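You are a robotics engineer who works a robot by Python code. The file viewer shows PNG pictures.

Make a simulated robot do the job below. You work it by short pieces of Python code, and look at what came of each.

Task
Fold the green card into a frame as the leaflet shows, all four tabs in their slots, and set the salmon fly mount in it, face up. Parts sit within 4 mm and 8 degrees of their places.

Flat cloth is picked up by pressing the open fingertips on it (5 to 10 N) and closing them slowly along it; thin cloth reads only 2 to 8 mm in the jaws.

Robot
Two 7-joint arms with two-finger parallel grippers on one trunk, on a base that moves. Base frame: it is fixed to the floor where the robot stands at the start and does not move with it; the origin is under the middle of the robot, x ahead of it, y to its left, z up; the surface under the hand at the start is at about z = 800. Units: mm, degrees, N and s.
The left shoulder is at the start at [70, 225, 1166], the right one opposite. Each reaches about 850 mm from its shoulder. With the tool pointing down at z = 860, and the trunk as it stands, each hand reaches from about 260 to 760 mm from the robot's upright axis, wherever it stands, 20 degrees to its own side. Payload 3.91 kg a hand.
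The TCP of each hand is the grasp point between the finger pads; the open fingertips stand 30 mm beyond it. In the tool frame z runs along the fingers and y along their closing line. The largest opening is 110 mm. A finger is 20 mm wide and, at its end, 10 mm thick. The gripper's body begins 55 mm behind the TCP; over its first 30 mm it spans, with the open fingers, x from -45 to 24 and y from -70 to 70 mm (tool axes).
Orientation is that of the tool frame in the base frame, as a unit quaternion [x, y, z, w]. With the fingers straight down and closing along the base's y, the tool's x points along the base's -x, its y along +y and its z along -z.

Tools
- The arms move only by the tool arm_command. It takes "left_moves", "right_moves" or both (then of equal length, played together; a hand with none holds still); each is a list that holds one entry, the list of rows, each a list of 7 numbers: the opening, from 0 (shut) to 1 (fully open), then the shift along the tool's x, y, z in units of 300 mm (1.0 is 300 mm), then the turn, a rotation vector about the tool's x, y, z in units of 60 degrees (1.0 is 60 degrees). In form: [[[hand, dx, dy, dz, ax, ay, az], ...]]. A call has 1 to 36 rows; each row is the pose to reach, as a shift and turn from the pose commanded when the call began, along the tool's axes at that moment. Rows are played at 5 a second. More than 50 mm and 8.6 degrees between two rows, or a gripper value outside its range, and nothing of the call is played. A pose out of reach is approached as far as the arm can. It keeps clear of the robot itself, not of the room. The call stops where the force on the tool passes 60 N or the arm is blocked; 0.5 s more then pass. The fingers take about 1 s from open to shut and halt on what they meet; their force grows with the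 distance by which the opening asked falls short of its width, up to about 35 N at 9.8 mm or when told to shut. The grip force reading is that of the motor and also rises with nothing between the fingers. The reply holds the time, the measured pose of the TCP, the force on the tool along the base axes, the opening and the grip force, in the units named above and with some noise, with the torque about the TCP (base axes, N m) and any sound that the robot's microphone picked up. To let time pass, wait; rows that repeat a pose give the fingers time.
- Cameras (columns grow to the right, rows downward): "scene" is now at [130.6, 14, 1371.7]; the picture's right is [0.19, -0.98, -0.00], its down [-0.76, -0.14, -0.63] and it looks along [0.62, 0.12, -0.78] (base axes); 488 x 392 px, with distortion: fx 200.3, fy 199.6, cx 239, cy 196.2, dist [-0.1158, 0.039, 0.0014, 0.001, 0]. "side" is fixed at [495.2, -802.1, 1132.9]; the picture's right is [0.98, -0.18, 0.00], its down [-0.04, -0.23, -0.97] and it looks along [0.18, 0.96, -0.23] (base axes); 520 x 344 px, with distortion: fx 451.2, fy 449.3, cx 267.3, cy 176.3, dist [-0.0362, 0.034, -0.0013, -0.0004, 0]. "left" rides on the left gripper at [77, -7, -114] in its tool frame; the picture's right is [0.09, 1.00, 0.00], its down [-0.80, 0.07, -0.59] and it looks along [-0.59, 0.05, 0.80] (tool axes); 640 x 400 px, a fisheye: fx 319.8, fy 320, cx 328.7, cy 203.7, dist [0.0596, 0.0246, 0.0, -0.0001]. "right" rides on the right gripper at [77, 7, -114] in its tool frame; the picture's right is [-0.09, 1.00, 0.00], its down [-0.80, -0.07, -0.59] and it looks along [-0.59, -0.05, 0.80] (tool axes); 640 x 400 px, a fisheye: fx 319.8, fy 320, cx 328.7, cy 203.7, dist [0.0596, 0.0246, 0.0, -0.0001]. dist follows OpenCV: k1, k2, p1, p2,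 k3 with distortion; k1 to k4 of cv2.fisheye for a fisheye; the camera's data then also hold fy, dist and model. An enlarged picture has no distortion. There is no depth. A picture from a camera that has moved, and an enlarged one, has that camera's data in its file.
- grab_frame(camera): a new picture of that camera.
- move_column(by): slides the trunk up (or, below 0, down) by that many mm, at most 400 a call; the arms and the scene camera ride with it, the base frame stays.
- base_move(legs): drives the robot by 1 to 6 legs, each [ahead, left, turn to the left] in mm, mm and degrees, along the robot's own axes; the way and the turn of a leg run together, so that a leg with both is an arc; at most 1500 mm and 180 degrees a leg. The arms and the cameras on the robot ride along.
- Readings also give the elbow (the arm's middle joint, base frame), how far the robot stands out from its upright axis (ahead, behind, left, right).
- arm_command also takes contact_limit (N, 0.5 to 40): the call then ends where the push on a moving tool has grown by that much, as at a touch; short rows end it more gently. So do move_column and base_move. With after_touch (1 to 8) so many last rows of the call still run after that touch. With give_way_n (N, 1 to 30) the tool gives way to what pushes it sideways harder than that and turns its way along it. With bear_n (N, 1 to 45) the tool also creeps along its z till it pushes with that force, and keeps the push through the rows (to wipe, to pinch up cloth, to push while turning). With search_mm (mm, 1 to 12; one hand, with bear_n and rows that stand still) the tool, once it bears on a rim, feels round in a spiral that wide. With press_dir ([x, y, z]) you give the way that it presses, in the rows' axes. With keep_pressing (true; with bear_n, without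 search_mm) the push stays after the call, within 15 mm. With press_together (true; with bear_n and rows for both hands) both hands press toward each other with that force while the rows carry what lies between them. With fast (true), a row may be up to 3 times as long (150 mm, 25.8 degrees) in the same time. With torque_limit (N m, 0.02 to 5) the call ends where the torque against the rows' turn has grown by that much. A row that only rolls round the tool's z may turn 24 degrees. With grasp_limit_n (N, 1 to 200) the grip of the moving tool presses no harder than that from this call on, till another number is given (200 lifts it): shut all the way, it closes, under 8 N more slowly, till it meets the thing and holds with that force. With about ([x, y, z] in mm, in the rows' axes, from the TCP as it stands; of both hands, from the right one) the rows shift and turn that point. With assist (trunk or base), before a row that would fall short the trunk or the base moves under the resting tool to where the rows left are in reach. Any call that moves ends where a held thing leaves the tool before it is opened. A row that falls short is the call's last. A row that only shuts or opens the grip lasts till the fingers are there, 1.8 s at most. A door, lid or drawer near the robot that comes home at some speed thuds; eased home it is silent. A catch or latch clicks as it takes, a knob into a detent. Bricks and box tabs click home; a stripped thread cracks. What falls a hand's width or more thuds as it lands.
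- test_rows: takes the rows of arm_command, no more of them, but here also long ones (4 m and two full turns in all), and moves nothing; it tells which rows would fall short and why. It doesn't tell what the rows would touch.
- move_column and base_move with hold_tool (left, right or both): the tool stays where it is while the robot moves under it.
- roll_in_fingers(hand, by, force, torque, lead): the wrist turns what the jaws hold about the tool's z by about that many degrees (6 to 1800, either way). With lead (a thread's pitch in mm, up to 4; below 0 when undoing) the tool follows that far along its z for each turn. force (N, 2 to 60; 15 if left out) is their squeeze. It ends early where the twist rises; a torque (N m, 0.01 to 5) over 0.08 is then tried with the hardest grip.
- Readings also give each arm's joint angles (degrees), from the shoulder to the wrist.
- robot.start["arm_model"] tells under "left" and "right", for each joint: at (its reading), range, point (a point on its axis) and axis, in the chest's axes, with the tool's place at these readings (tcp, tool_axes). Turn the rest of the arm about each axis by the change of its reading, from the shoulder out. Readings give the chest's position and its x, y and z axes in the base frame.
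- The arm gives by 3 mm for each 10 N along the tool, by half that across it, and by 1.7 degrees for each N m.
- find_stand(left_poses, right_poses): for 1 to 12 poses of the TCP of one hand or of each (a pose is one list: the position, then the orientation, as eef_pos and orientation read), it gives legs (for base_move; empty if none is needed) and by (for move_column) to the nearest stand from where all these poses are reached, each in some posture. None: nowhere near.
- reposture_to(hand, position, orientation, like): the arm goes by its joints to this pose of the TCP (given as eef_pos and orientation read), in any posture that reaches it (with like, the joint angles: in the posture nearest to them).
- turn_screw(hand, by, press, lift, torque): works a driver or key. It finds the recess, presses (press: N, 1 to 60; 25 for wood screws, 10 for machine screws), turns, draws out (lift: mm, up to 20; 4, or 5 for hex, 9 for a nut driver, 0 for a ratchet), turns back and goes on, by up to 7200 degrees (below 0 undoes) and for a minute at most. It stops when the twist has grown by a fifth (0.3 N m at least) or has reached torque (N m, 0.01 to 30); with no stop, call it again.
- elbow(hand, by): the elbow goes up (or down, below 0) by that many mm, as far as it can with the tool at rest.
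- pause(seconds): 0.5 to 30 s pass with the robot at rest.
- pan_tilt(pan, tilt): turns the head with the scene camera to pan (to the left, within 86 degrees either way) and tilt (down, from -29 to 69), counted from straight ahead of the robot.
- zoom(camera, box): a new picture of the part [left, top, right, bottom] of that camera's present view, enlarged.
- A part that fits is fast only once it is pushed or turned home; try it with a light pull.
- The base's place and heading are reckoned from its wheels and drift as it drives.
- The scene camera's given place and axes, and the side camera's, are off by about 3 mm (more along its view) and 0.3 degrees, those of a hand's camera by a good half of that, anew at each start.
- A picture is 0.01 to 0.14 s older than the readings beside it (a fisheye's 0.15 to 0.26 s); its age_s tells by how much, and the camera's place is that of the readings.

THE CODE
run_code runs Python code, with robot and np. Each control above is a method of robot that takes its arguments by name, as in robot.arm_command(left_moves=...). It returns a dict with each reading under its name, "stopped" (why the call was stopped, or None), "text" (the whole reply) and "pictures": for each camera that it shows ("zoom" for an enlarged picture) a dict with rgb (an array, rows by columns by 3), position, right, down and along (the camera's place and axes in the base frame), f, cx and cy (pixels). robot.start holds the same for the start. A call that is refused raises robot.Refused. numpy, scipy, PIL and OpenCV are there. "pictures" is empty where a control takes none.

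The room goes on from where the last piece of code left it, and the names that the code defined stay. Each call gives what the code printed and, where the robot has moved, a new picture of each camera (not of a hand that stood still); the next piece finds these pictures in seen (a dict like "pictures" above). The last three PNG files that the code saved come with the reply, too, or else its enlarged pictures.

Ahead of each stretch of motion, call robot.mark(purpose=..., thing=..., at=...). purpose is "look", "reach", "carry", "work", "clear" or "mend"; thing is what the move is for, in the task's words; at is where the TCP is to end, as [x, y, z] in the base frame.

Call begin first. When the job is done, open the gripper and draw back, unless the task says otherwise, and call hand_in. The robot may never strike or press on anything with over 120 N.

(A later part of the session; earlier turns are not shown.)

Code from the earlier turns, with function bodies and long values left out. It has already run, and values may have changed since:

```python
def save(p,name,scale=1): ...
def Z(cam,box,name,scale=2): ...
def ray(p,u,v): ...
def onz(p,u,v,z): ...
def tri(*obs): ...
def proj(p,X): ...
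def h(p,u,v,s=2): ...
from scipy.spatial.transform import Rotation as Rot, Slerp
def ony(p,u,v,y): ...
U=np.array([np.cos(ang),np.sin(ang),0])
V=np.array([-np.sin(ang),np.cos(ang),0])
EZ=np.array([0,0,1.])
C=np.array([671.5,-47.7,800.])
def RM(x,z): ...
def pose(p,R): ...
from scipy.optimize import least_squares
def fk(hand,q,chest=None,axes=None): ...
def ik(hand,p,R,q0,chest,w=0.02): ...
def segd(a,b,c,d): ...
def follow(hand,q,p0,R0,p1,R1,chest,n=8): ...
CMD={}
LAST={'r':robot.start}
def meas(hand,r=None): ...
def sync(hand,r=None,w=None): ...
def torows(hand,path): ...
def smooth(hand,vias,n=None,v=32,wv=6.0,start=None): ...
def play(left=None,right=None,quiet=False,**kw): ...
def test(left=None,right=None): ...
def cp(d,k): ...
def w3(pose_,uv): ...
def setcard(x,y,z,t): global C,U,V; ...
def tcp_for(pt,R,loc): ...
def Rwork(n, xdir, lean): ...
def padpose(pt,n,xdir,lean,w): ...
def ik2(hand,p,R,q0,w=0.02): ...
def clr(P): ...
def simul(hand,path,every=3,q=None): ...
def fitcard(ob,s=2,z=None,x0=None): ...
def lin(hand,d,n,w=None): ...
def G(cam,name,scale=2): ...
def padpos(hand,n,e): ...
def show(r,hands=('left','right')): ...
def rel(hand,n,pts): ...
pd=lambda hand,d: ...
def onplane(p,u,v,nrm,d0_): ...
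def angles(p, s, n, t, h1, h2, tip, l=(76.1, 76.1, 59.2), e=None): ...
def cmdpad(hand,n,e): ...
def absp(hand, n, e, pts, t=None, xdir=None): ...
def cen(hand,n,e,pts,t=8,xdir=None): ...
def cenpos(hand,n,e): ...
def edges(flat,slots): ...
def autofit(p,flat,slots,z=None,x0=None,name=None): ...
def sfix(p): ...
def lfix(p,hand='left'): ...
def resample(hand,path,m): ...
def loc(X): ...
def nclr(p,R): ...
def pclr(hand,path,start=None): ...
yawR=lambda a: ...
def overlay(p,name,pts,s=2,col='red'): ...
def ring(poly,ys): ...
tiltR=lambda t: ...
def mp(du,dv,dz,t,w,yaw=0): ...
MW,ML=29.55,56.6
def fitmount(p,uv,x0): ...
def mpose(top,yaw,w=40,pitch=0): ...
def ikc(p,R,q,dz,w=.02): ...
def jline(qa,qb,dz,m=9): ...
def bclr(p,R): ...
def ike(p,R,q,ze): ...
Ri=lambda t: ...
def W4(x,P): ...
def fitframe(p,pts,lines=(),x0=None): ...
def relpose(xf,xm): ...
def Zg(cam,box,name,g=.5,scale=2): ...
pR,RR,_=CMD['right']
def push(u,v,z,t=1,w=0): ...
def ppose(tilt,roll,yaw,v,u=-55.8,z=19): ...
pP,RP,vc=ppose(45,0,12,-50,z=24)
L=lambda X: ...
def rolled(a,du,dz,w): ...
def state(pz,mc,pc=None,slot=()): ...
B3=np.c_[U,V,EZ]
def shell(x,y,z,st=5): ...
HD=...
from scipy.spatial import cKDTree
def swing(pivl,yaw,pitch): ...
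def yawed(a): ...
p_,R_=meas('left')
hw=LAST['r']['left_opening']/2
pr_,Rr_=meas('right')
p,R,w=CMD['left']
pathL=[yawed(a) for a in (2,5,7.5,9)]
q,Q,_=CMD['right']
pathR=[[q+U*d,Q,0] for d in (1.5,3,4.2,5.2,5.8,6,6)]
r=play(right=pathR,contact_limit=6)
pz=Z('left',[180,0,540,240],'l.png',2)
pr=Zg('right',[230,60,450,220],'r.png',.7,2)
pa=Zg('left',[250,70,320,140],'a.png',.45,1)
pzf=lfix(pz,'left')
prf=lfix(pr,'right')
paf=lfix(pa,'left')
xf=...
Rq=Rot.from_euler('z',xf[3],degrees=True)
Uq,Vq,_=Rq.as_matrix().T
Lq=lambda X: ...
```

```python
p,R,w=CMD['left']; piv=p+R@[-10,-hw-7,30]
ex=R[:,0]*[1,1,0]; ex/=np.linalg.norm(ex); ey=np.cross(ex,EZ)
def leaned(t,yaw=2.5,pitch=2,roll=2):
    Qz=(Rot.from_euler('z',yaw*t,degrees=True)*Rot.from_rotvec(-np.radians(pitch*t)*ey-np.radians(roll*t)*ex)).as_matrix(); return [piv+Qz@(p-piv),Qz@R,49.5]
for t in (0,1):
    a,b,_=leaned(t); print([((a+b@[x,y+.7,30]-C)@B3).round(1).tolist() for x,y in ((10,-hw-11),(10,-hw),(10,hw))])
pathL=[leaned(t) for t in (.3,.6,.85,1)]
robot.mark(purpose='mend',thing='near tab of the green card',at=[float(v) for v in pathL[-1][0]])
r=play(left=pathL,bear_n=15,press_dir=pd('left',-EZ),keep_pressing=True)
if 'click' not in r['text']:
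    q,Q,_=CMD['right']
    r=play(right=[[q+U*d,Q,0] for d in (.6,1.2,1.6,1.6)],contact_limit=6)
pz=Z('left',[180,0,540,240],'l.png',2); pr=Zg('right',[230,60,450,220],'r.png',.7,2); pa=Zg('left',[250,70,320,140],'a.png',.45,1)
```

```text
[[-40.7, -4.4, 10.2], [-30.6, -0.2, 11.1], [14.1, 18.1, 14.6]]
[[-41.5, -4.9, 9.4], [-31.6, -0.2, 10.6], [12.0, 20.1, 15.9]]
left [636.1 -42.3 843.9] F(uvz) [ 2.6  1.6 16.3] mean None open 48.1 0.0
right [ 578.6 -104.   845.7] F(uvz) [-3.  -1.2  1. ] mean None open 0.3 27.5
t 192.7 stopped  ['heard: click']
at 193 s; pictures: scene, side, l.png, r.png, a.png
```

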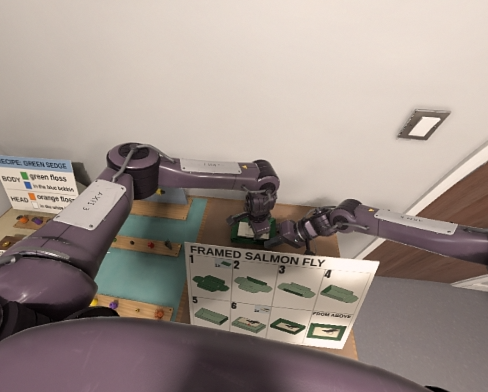

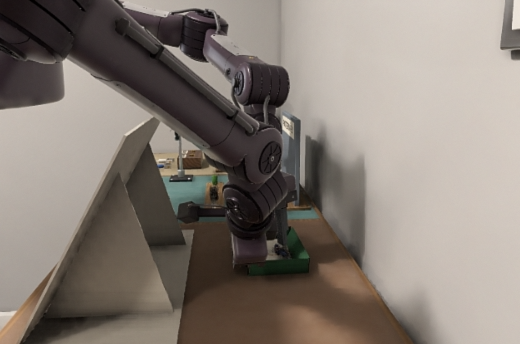

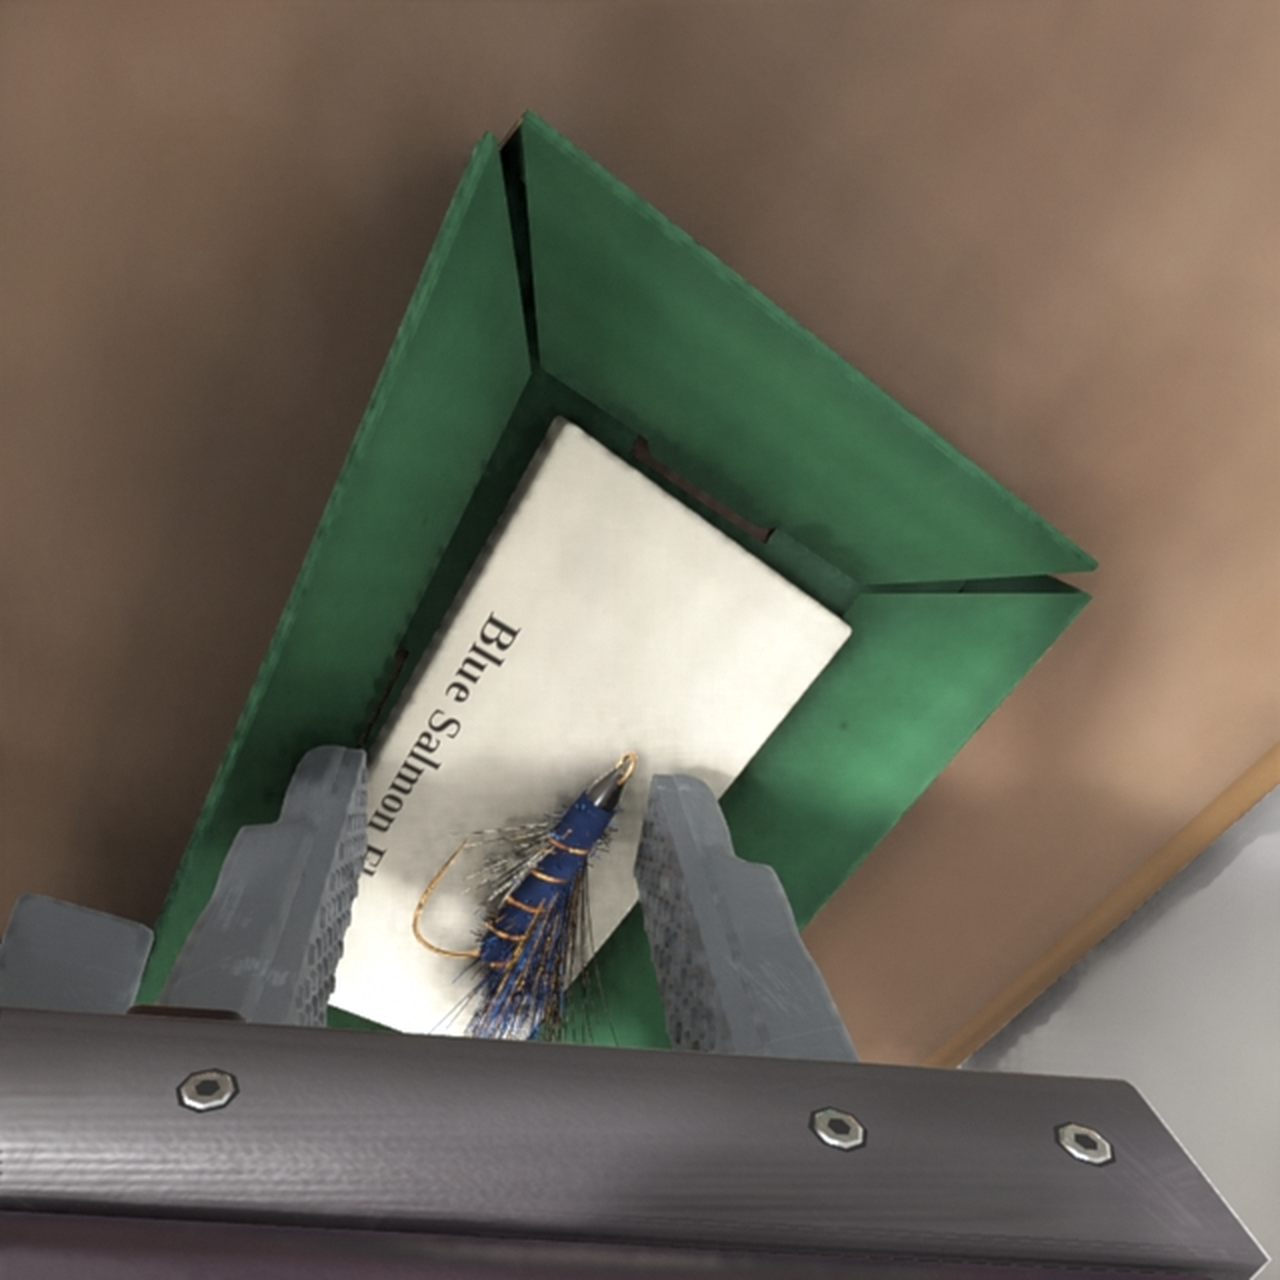

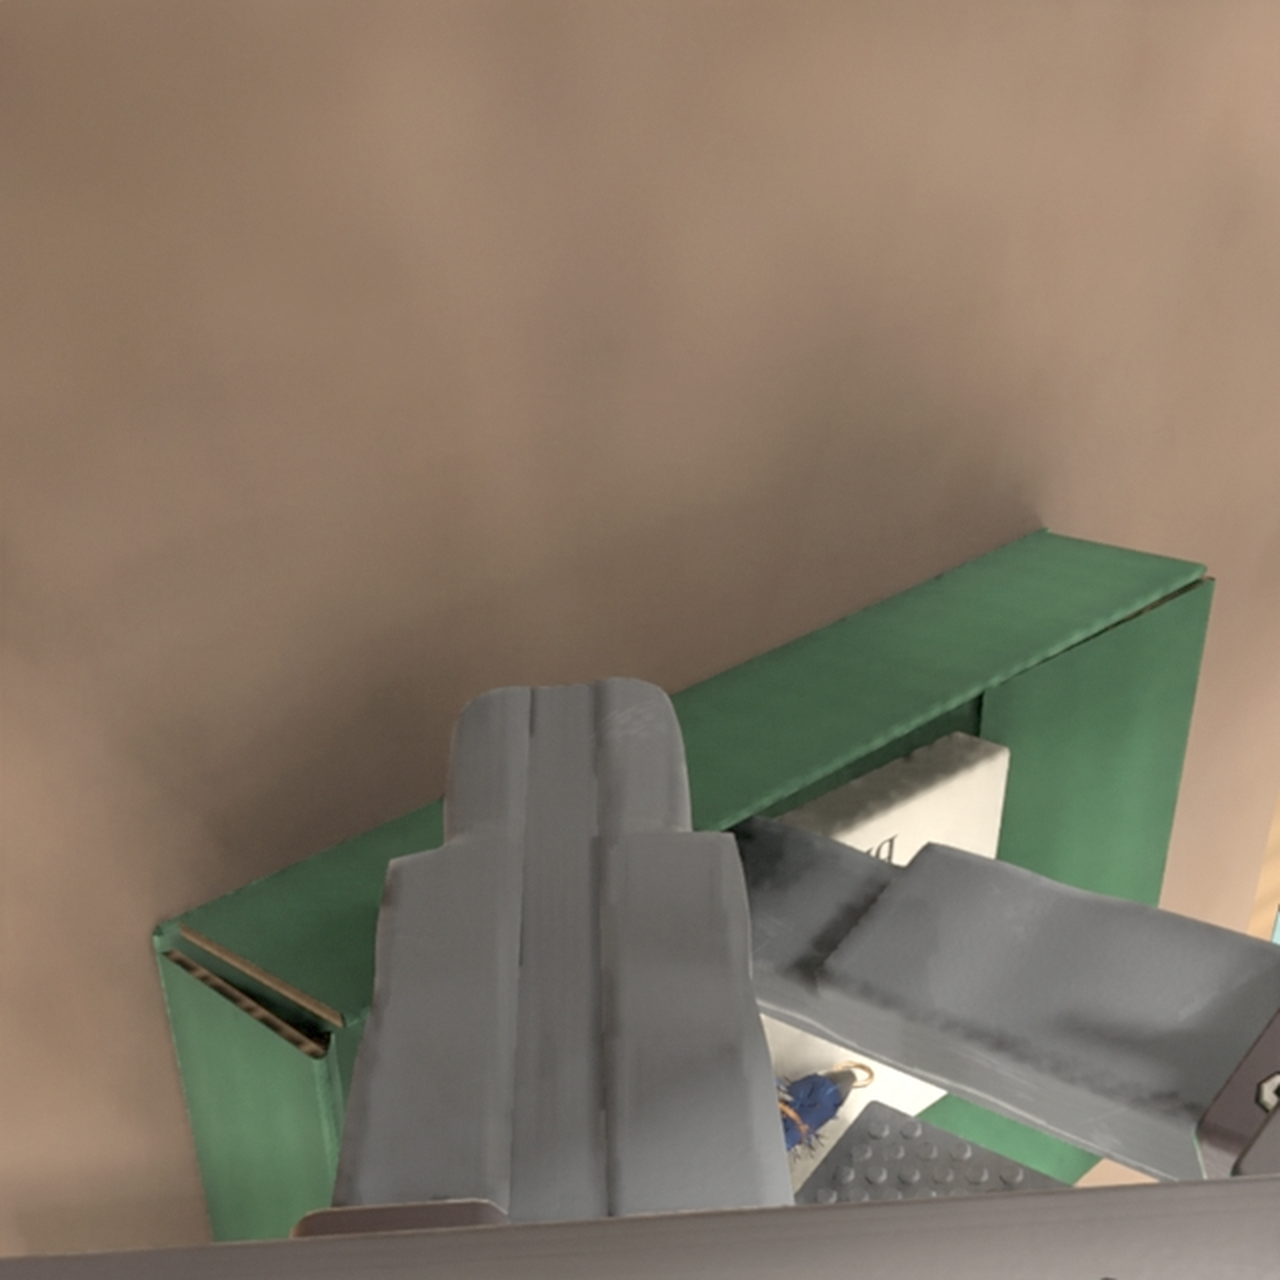

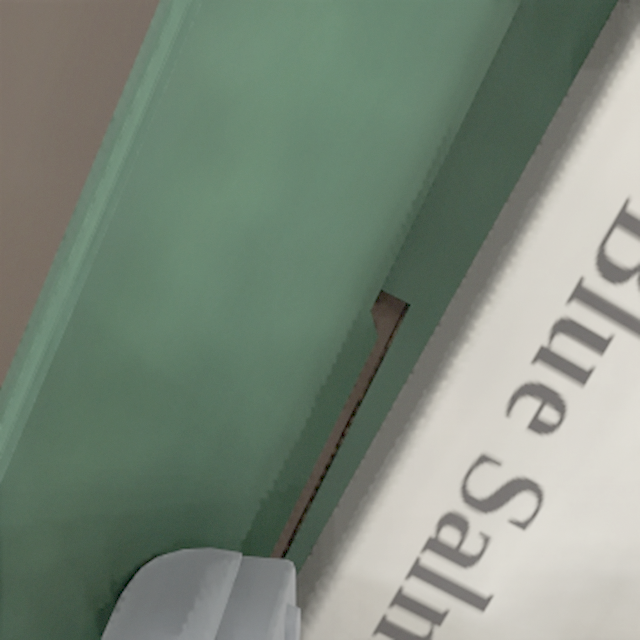

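```python
print(CMD)
print({k:v for k,v in LAST.items() if k not in('pictures',)}.get('text'))
Zg('side',[233,215,320,280],'a.png',0.7,6) if False else None
pl=G('left','l.png'); pr=G('right','r.png')
ps=Z('side',[233,215,320,280],'s.png',1)
```

```text
{'left': [array([636.1, -42.3, 843.9]), array([[-0.4,  0.9,  0.1],
       [ 0.9,  0.4,  0. ],
       [-0. ,  0.1, -1. ]]), 49.5], 'right': [array([ 582.3, -106.3,  845. ]), array([[-1. , -0. , -0. ],
       [-0. ,  0.7,  0.7],
       [-0. ,  0.7, -0.7]]), 0]}
None
at 193 s; pictures: l.png, r.png, s.png
```

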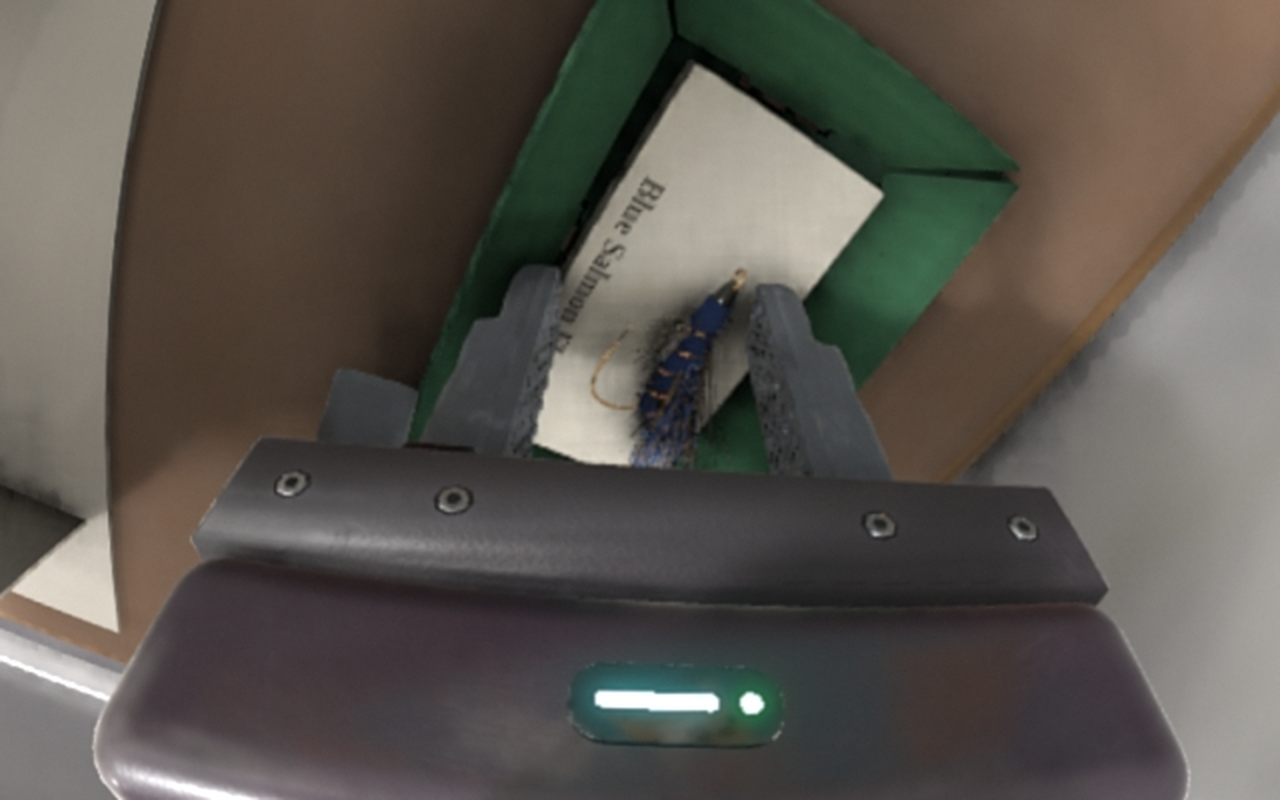

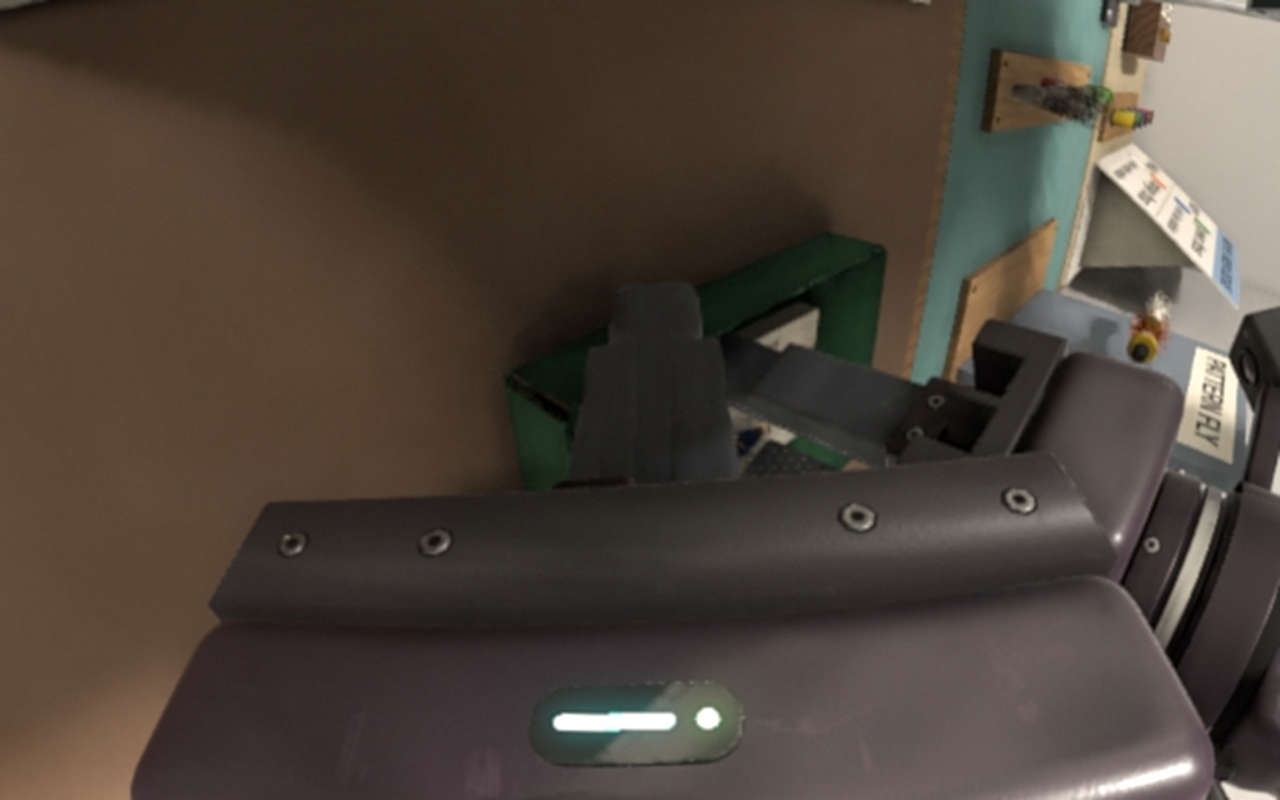

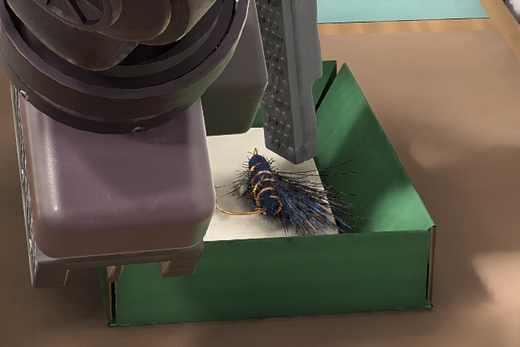

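```python
pL,RL,wL=CMD['left']; pR,RRr,wR=CMD['right']
Ls=[(1,0,2),(2,0,5),(2.5,0,9),(3,1,16),(3,4,28),(3,9,44),(3,15,60),(3,20,72),(3,22,76)]
Rs=[(-1.5,0,0),(-3,0,0),(-5,0,0),(-8,-1,1),(-12,-3,3),(-16,-5,6),(-19,-7,10),(-20,-8,12),(-20,-8,12)]
lp=[[pL+U*a+V*b+EZ*c,RL,wL] for a,b,c in Ls]
rp=[[pR+U*a+V*b+EZ*c,RRr,wR] for a,b,c in Rs]
test(left=lp,right=rp)
robot.mark(purpose='clear',thing='green card frame',at=[float(x) for x in lp[-1][0]])
r=play(left=lp,right=rp)
print(r['text'])
ps=Z('side',[233,215,320,280],'s.png',2)
pl=G('left','l.png')
```

```text
every row is in reach
left [637.6 -21.1 915.1] F(uvz) [ 0.2 -0.8  1.2] mean None open 49.0 0.1
right [ 561.  -113.5  856.6] F(uvz) [ 0.7  0.3 -0.3] mean None open 0.3 27.2
t 195.0 stopped  []
time: 195.0
left_eef_pos: [637.6, -21.1, 915.1]
left_orientation: [0.554, 0.83, 0.049, 0.035]
left_ft_force: [0.2, -0.8, 1.2]
left_ft_torque: [0.05, 0.0, 0.02]
left_opening: 49.0
left_finger_force: 0.1
left_joint angles: [93.2, 16.4, -109.5, 89.9, -72.8, -3.9, 104.2]
left_elbow: [545.7, 231.9, 1270.9]
right_eef_pos: [561.0, -113.5, 856.6]
right_orientation: [-0.009, 0.925, 0.381, -0.004]
right_ft_force: [0.7, 0.3, -0.3]
right_ft_torque: [0.02, 0.0, 0.02]
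right_opening: 0.3
right_finger_force: 27.2
right_joint angles: [77.4, 44.0, -113.0, 97.2, -28.8, 20.4, 134.4]
right_elbow: [373.4, -462.0, 1202.6]
left joints allow a turn about the tool's z of: [290.0, -70.0]
right joints allow a turn about the tool's z of: [50.0, -320.0]
trunk travel left (down, up): [-755.0, 185.0]
robot x, y, heading: [137.4, -3.5, -8.2]
stands out: [546.0, 265.0, 362.0, 499.0]
chest position: [148.1, -5.0, 1259.9]
chest axes: [[0.9898, -0.1427, -0.0045], [0.1427, 0.9898, 0.0009], [0.0044, -0.0015, 1.0]]
head pan, tilt: [10.8, 50.8]
at 195 s; pictures: scene, right, left, side, s.png, l.png
```

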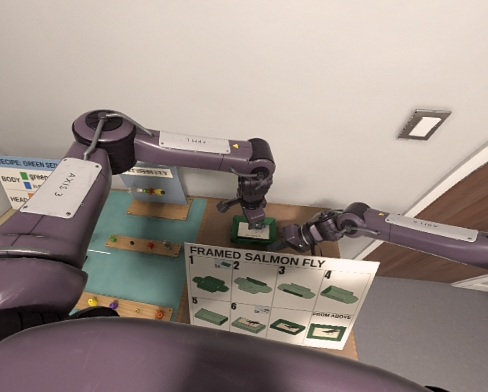

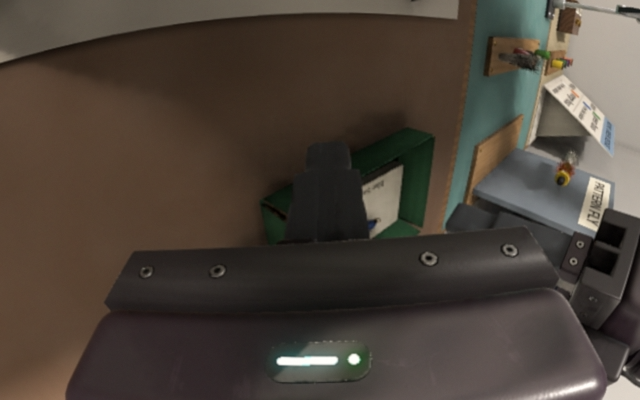

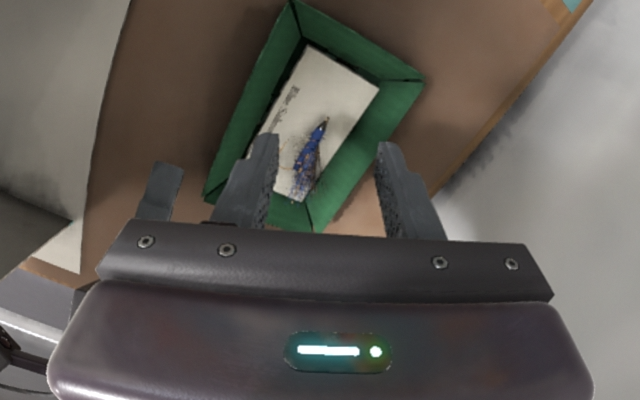

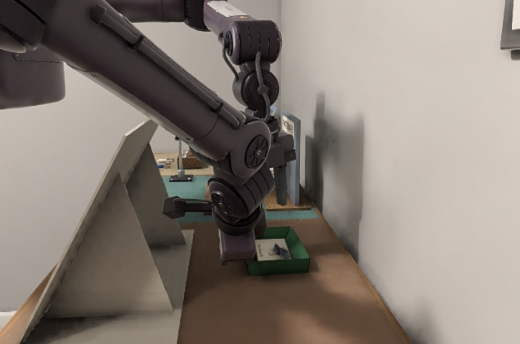

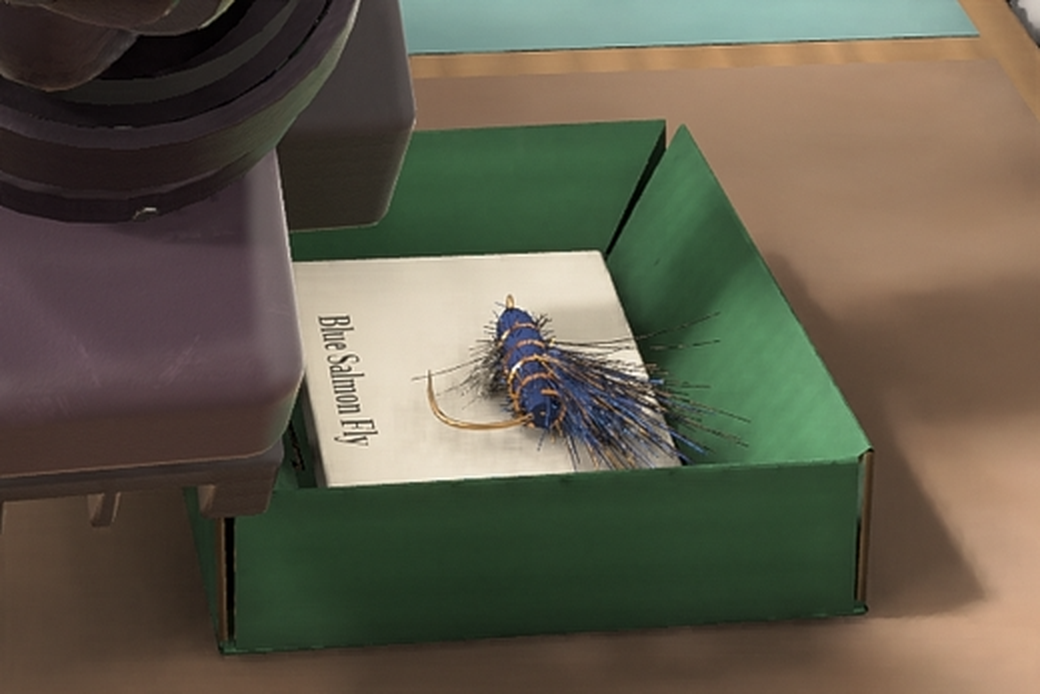

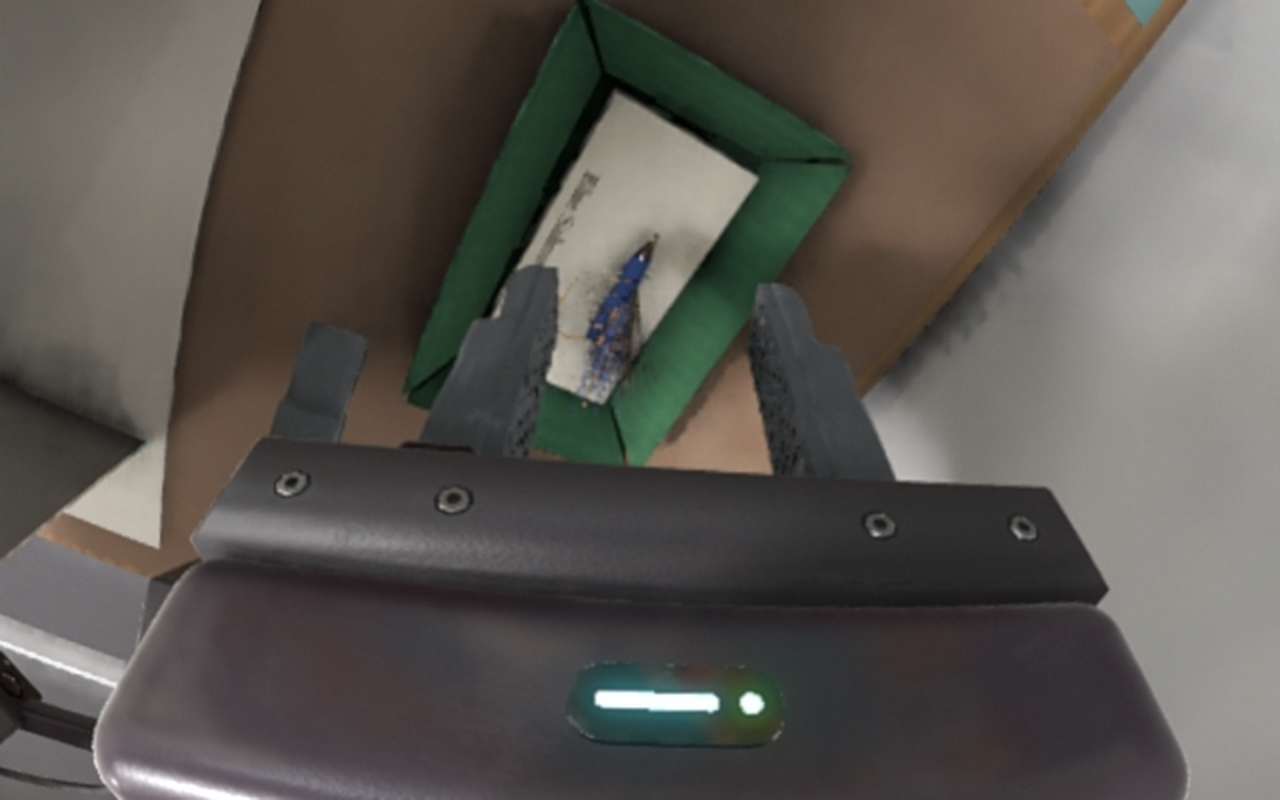

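```python
pz=Zg('left',[190,0,440,240],'z1.png',.55,2)
print(pz['rgb'].shape)
pz2=Zg('left',[235,20,395,160],'z2.png',.4,2)
pz3=Z('scene',[222,200,292,256],'z3.png',2)
```

```text
(640, 640, 3)
at 195 s; pictures: z1.png, z2.png, z3.png
```

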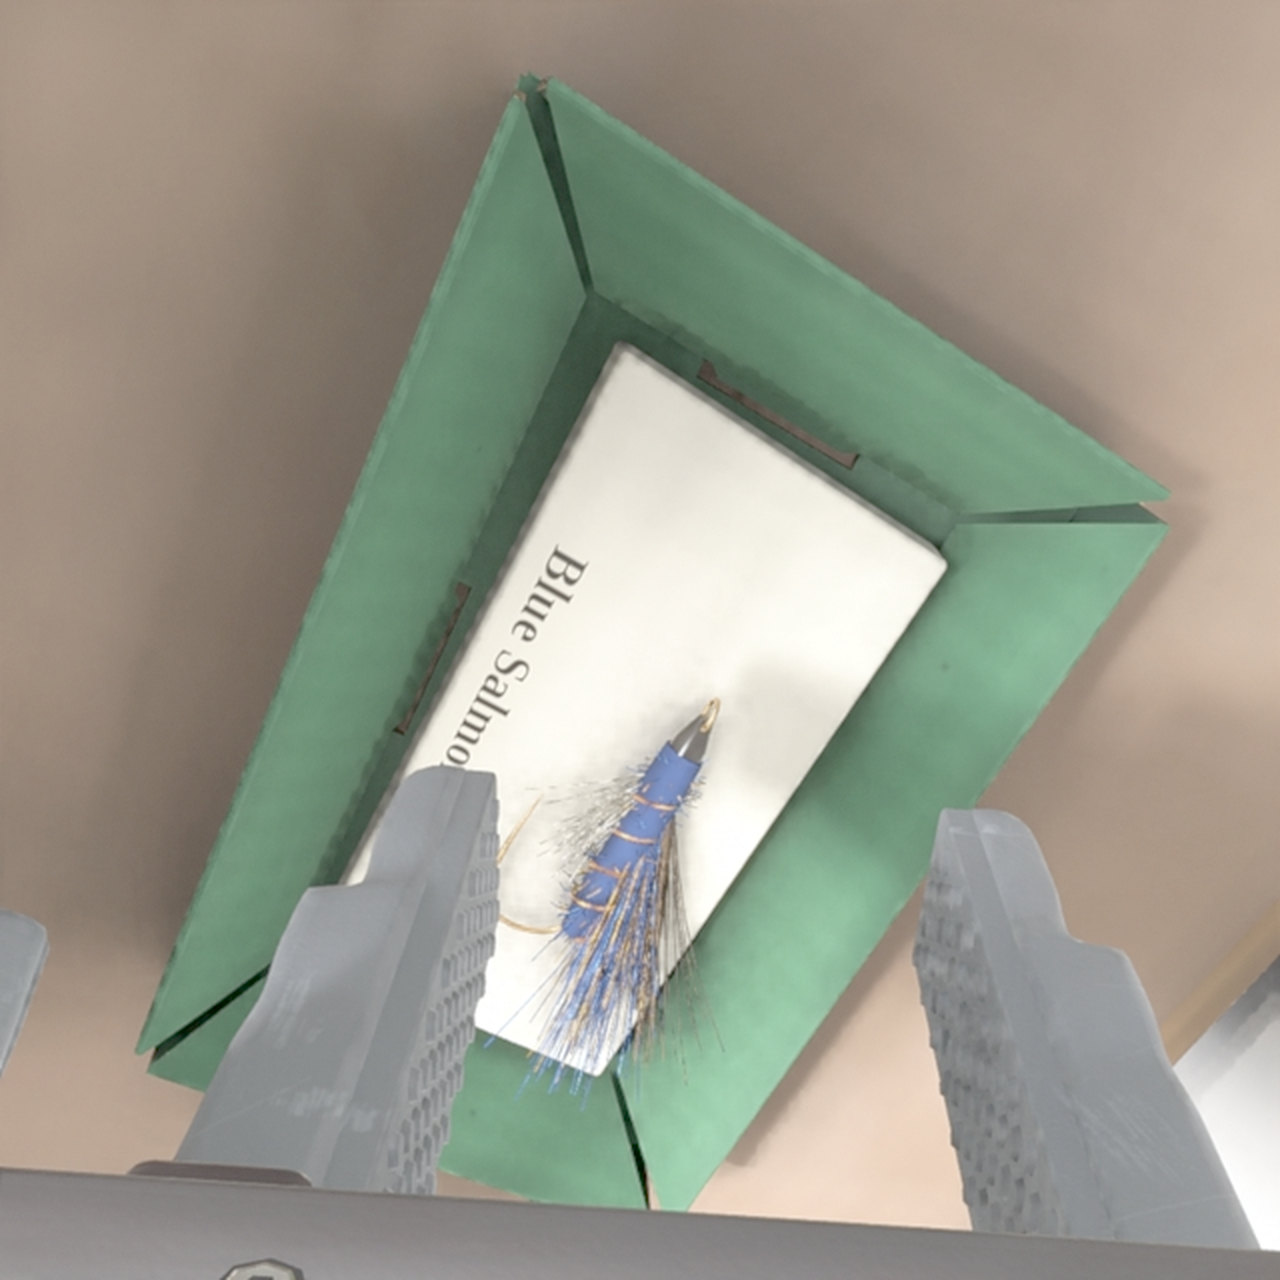

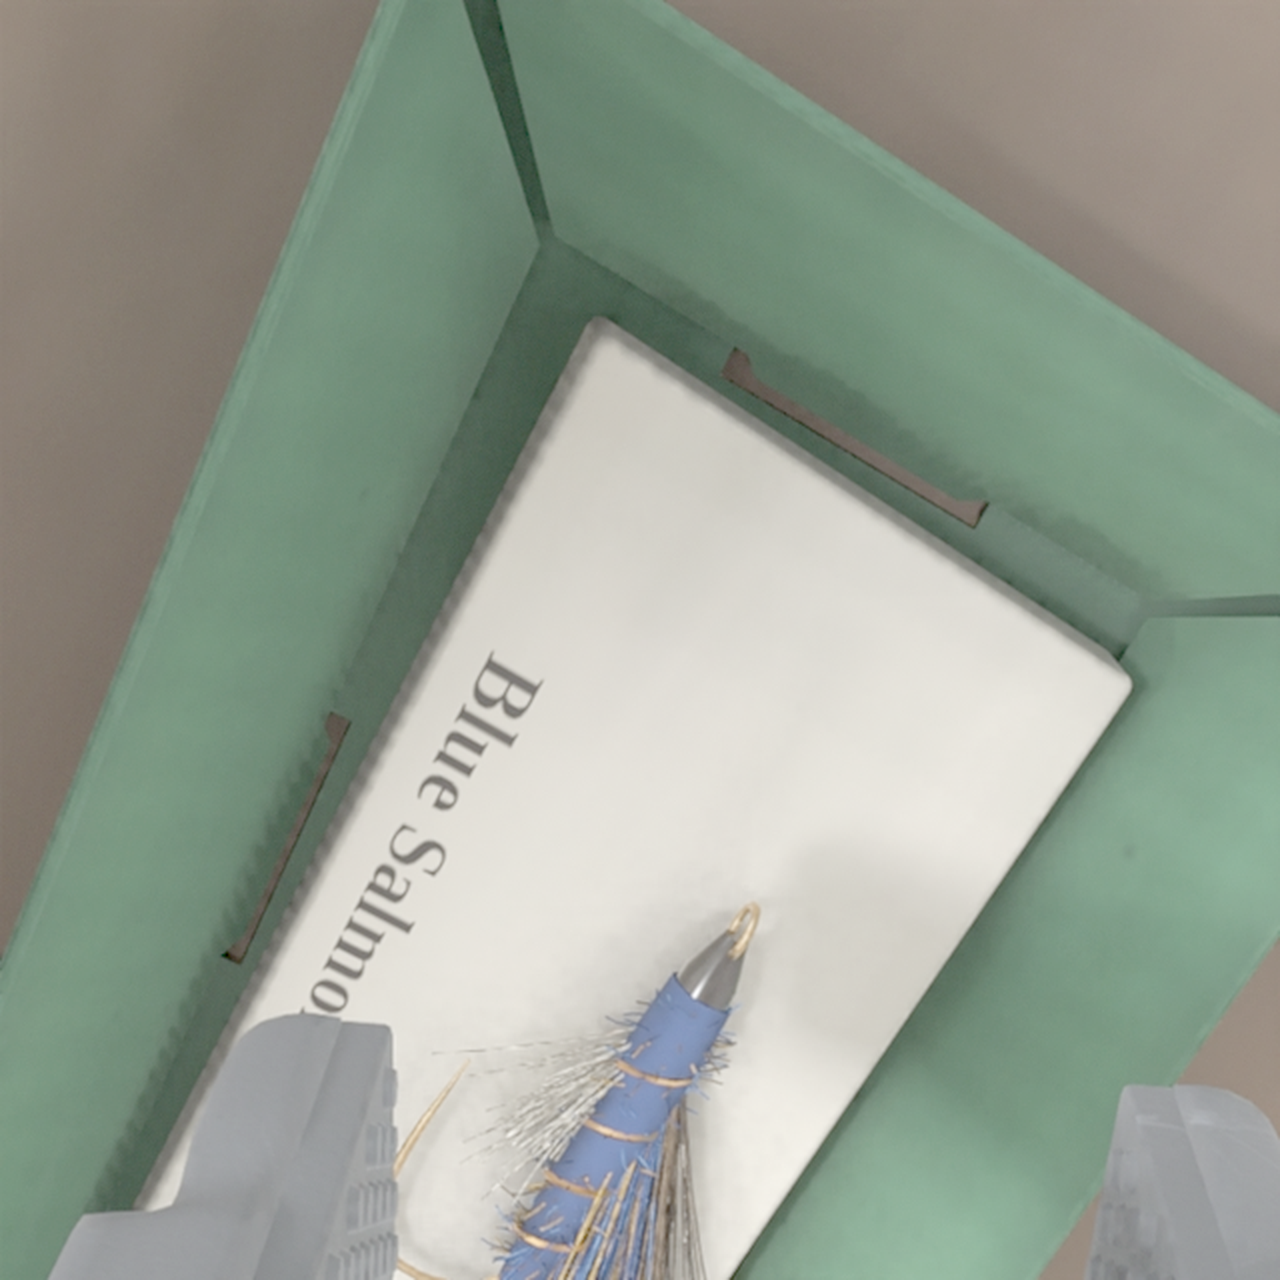

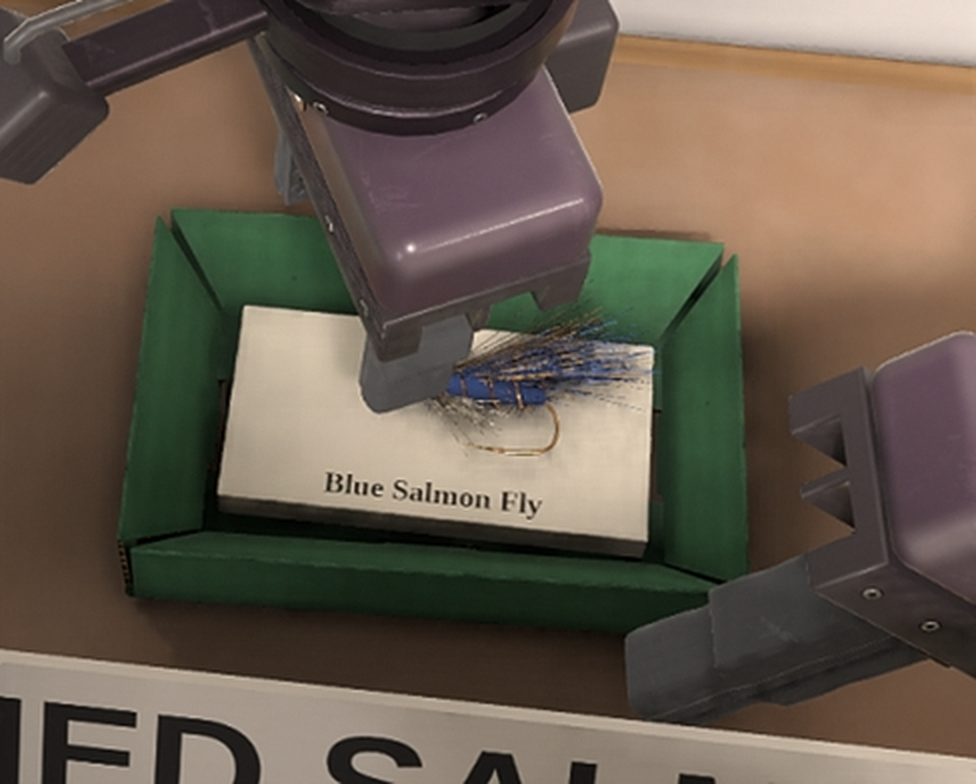

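```python
print(MW,ML)
q1=lfix(pz); q2=lfix(pz2)
pts=[(q2,(722,375),lambda w:(-w,57.8,0)),(q2,(978,528),lambda w:(w,57.8,0)),(q2,(350,719),lambda w:(-30.8,w,0)),(q2,(240,963),lambda w:(-30.8,-w,0))]
def f(x):
    res=[]
    for p,uv,g in pts:
        res+=list(proj(p,W4(np.r_[x[0],x[1],x[2],x[3]],[g(x[4])]))[0]-np.array(h(p,*uv)[1:]))
    res.append((x[2]-801.8)*1.0)
    return np.array(res)
s=least_squares(f,[644,-42,801.8,-3,16]); print(s.x.round(2).tolist(),s.fun.round(1))
xf=s.x[:4]; Rf=Rot.from_euler('z',xf[3],degrees=True)
def inF(P): return Rf.inv().apply(np.array(P)-xf[:3]).round(1)
for n,uv,z in [('m nl',(622,340),8.5),('m fl',(949,562),8.5),('m fr',(600,1078),8.5),
   ('near wall L',(512,97),26),('near wall R',(135,1051),26),('left wall N',(551,76),26),('left wall F',(1172,492),26),('far wall L',(1170,525),26),('far wall mid',(690,1208),26),('right wall N',(146,1072),26),('right wall mid',(540,1200),26),
   ('panel NL',(590,292),0.8),('panel FL far',(958,525),0.8),('panel FL left',(955,515),0.8)]:
    print(n,inF(onz(*h(q1,*uv),xf[2]+z)))
```

```text
29.55 56.6
[643.88, -42.46, 800.98, -2.35, 13.95] [ 0.6 -0.9 -0.5  0.3  0.4  0.5 -0.6  0.4 -0.8]
m nl [-27.1  57.5   8.5]
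m fl [32.5 54.6  8.5]
m fr [ 28.8 -59.    8.5]
near wall L [-52.5  75.7  26. ]
near wall R [-51.9 -75.4  26. ]
left wall N [-49.4  79.8  26. ]
left wall F [48.7 80.2 26. ]
far wall L [51.5 76.5 26. ]
far wall mid [ 52.4 -68.6  26. ]
right wall N [-49. -79.  26.]
right wall mid [ 24.8 -78.5  26. ]
panel NL [-32.9  59.8   0.8]
panel FL far [33.5 59.1  0.8]
panel FL left [32.2 60.1  0.8]
at 195 s; pictures: none, as the robot has not moved
```

```python
pL,RL,wL=CMD['left']
RLe=Rot.from_euler('z',-38,degrees=True).as_matrix()@RL
pLe=np.array([668,15,965.])
R70=Slerp([0,1],Rot.from_matrix([RR,RP]))(0.7).as_matrix()
rp=smooth('right',[(pP+U*3-V*32+EZ*38,RP,0),(pP+U*50-V*70+EZ*82,R70,50),(np.array([610,-239,1015.]),RR,110)])
lp=smooth('left',[(pLe,RLe,110)],n=len(rp))
print(len(rp)); print('cam',inF(pLe+RLe@np.array([77,-7,-114.])))
test(left=lp,right=rp)
LA=np.array([463.5,121,1065]);LB=np.array([431.6,-300,1065])
for p,R,w in rp:
    cam=p+R@np.array([77,7,-114.]); tip=p+R@np.array([0,-(w/2+10),30])
    print(p.round(0),'cam',cam.round(0),'low tip',tip.round(0),round(w))
```

```text
10
cam [ 21.2 138.  276.4]
every row is in reach
[ 563. -119.  864.] cam [ 488. -196.  949.] low tip [ 563. -105.  836.] 0
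[ 570. -137.  883.] cam [ 495. -214.  969.] low tip [ 570. -123.  855.] 0
[ 593. -158.  906.] cam [ 516. -224.  999.] low tip [ 592. -155.  869.] 22
[ 616. -176.  926.] cam [ 538. -229. 1027.] low tip [ 614. -188.  883.] 46
[ 616. -192.  945.] cam [ 539. -231. 1052.] low tip [ 614. -214.  901.] 60
[ 616. -206.  964.] cam [ 539. -230. 1075.] low tip [ 612. -239.  920.] 73
[ 615. -219.  982.] cam [ 538. -228. 1096.] low tip [ 609. -263.  941.] 85
[ 613. -230.  999.] cam [ 537. -224. 1114.] low tip [ 604. -284.  962.] 98
[ 611. -237. 1011.] cam [ 536. -220. 1126.] low tip [ 600. -298.  979.] 107
[ 610. -239. 1015.] cam [ 536. -218. 1129.] low tip [ 598. -303.  985.] 110
at 195 s; pictures: scene, side
```

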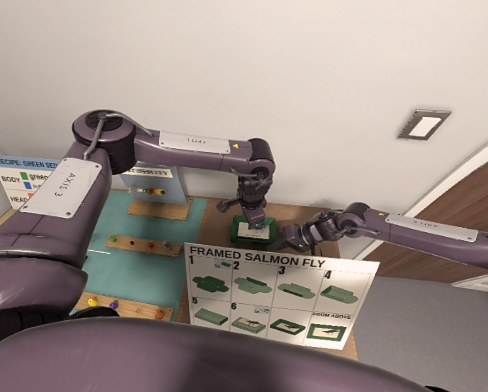

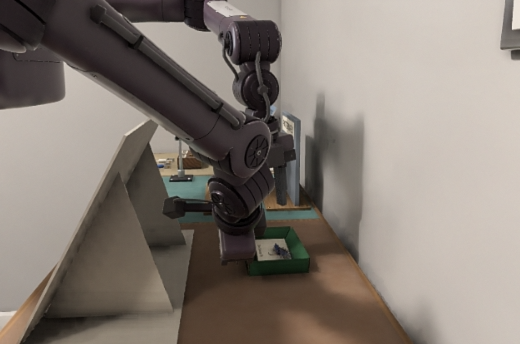

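```python
RLe=Rot.from_euler('z',-40,degrees=True).as_matrix()@RL
pLe=np.array([675,15,965.])
lp=smooth('left',[(pLe,RLe,110)],n=len(rp))
test(left=lp,right=rp)
robot.mark(purpose='clear',thing='framed salmon fly mount',at=[float(x) for x in pLe])
r=play(left=lp,right=rp)
pz=Zg('left',[230,100,420,290],'z1.png',.5,2)
ps=Z('side',[233,215,320,280],'s.png',2)
pc=Z('scene',[222,200,292,256],'z3.png',2)
```

```text
every row is in reach
left [670.9  14.6 959.2] F(uvz) [ 0.3  0.4 -0.4] mean None open 108.2 0.1
right [ 609.4 -238.8 1013.9] F(uvz) [ 0.5 -0.7 -0.5] mean None open 110.2 0.1
t 198.1 stopped  []
at 198 s; pictures: scene, right, left, side, z1.png, s.png, z3.png
```

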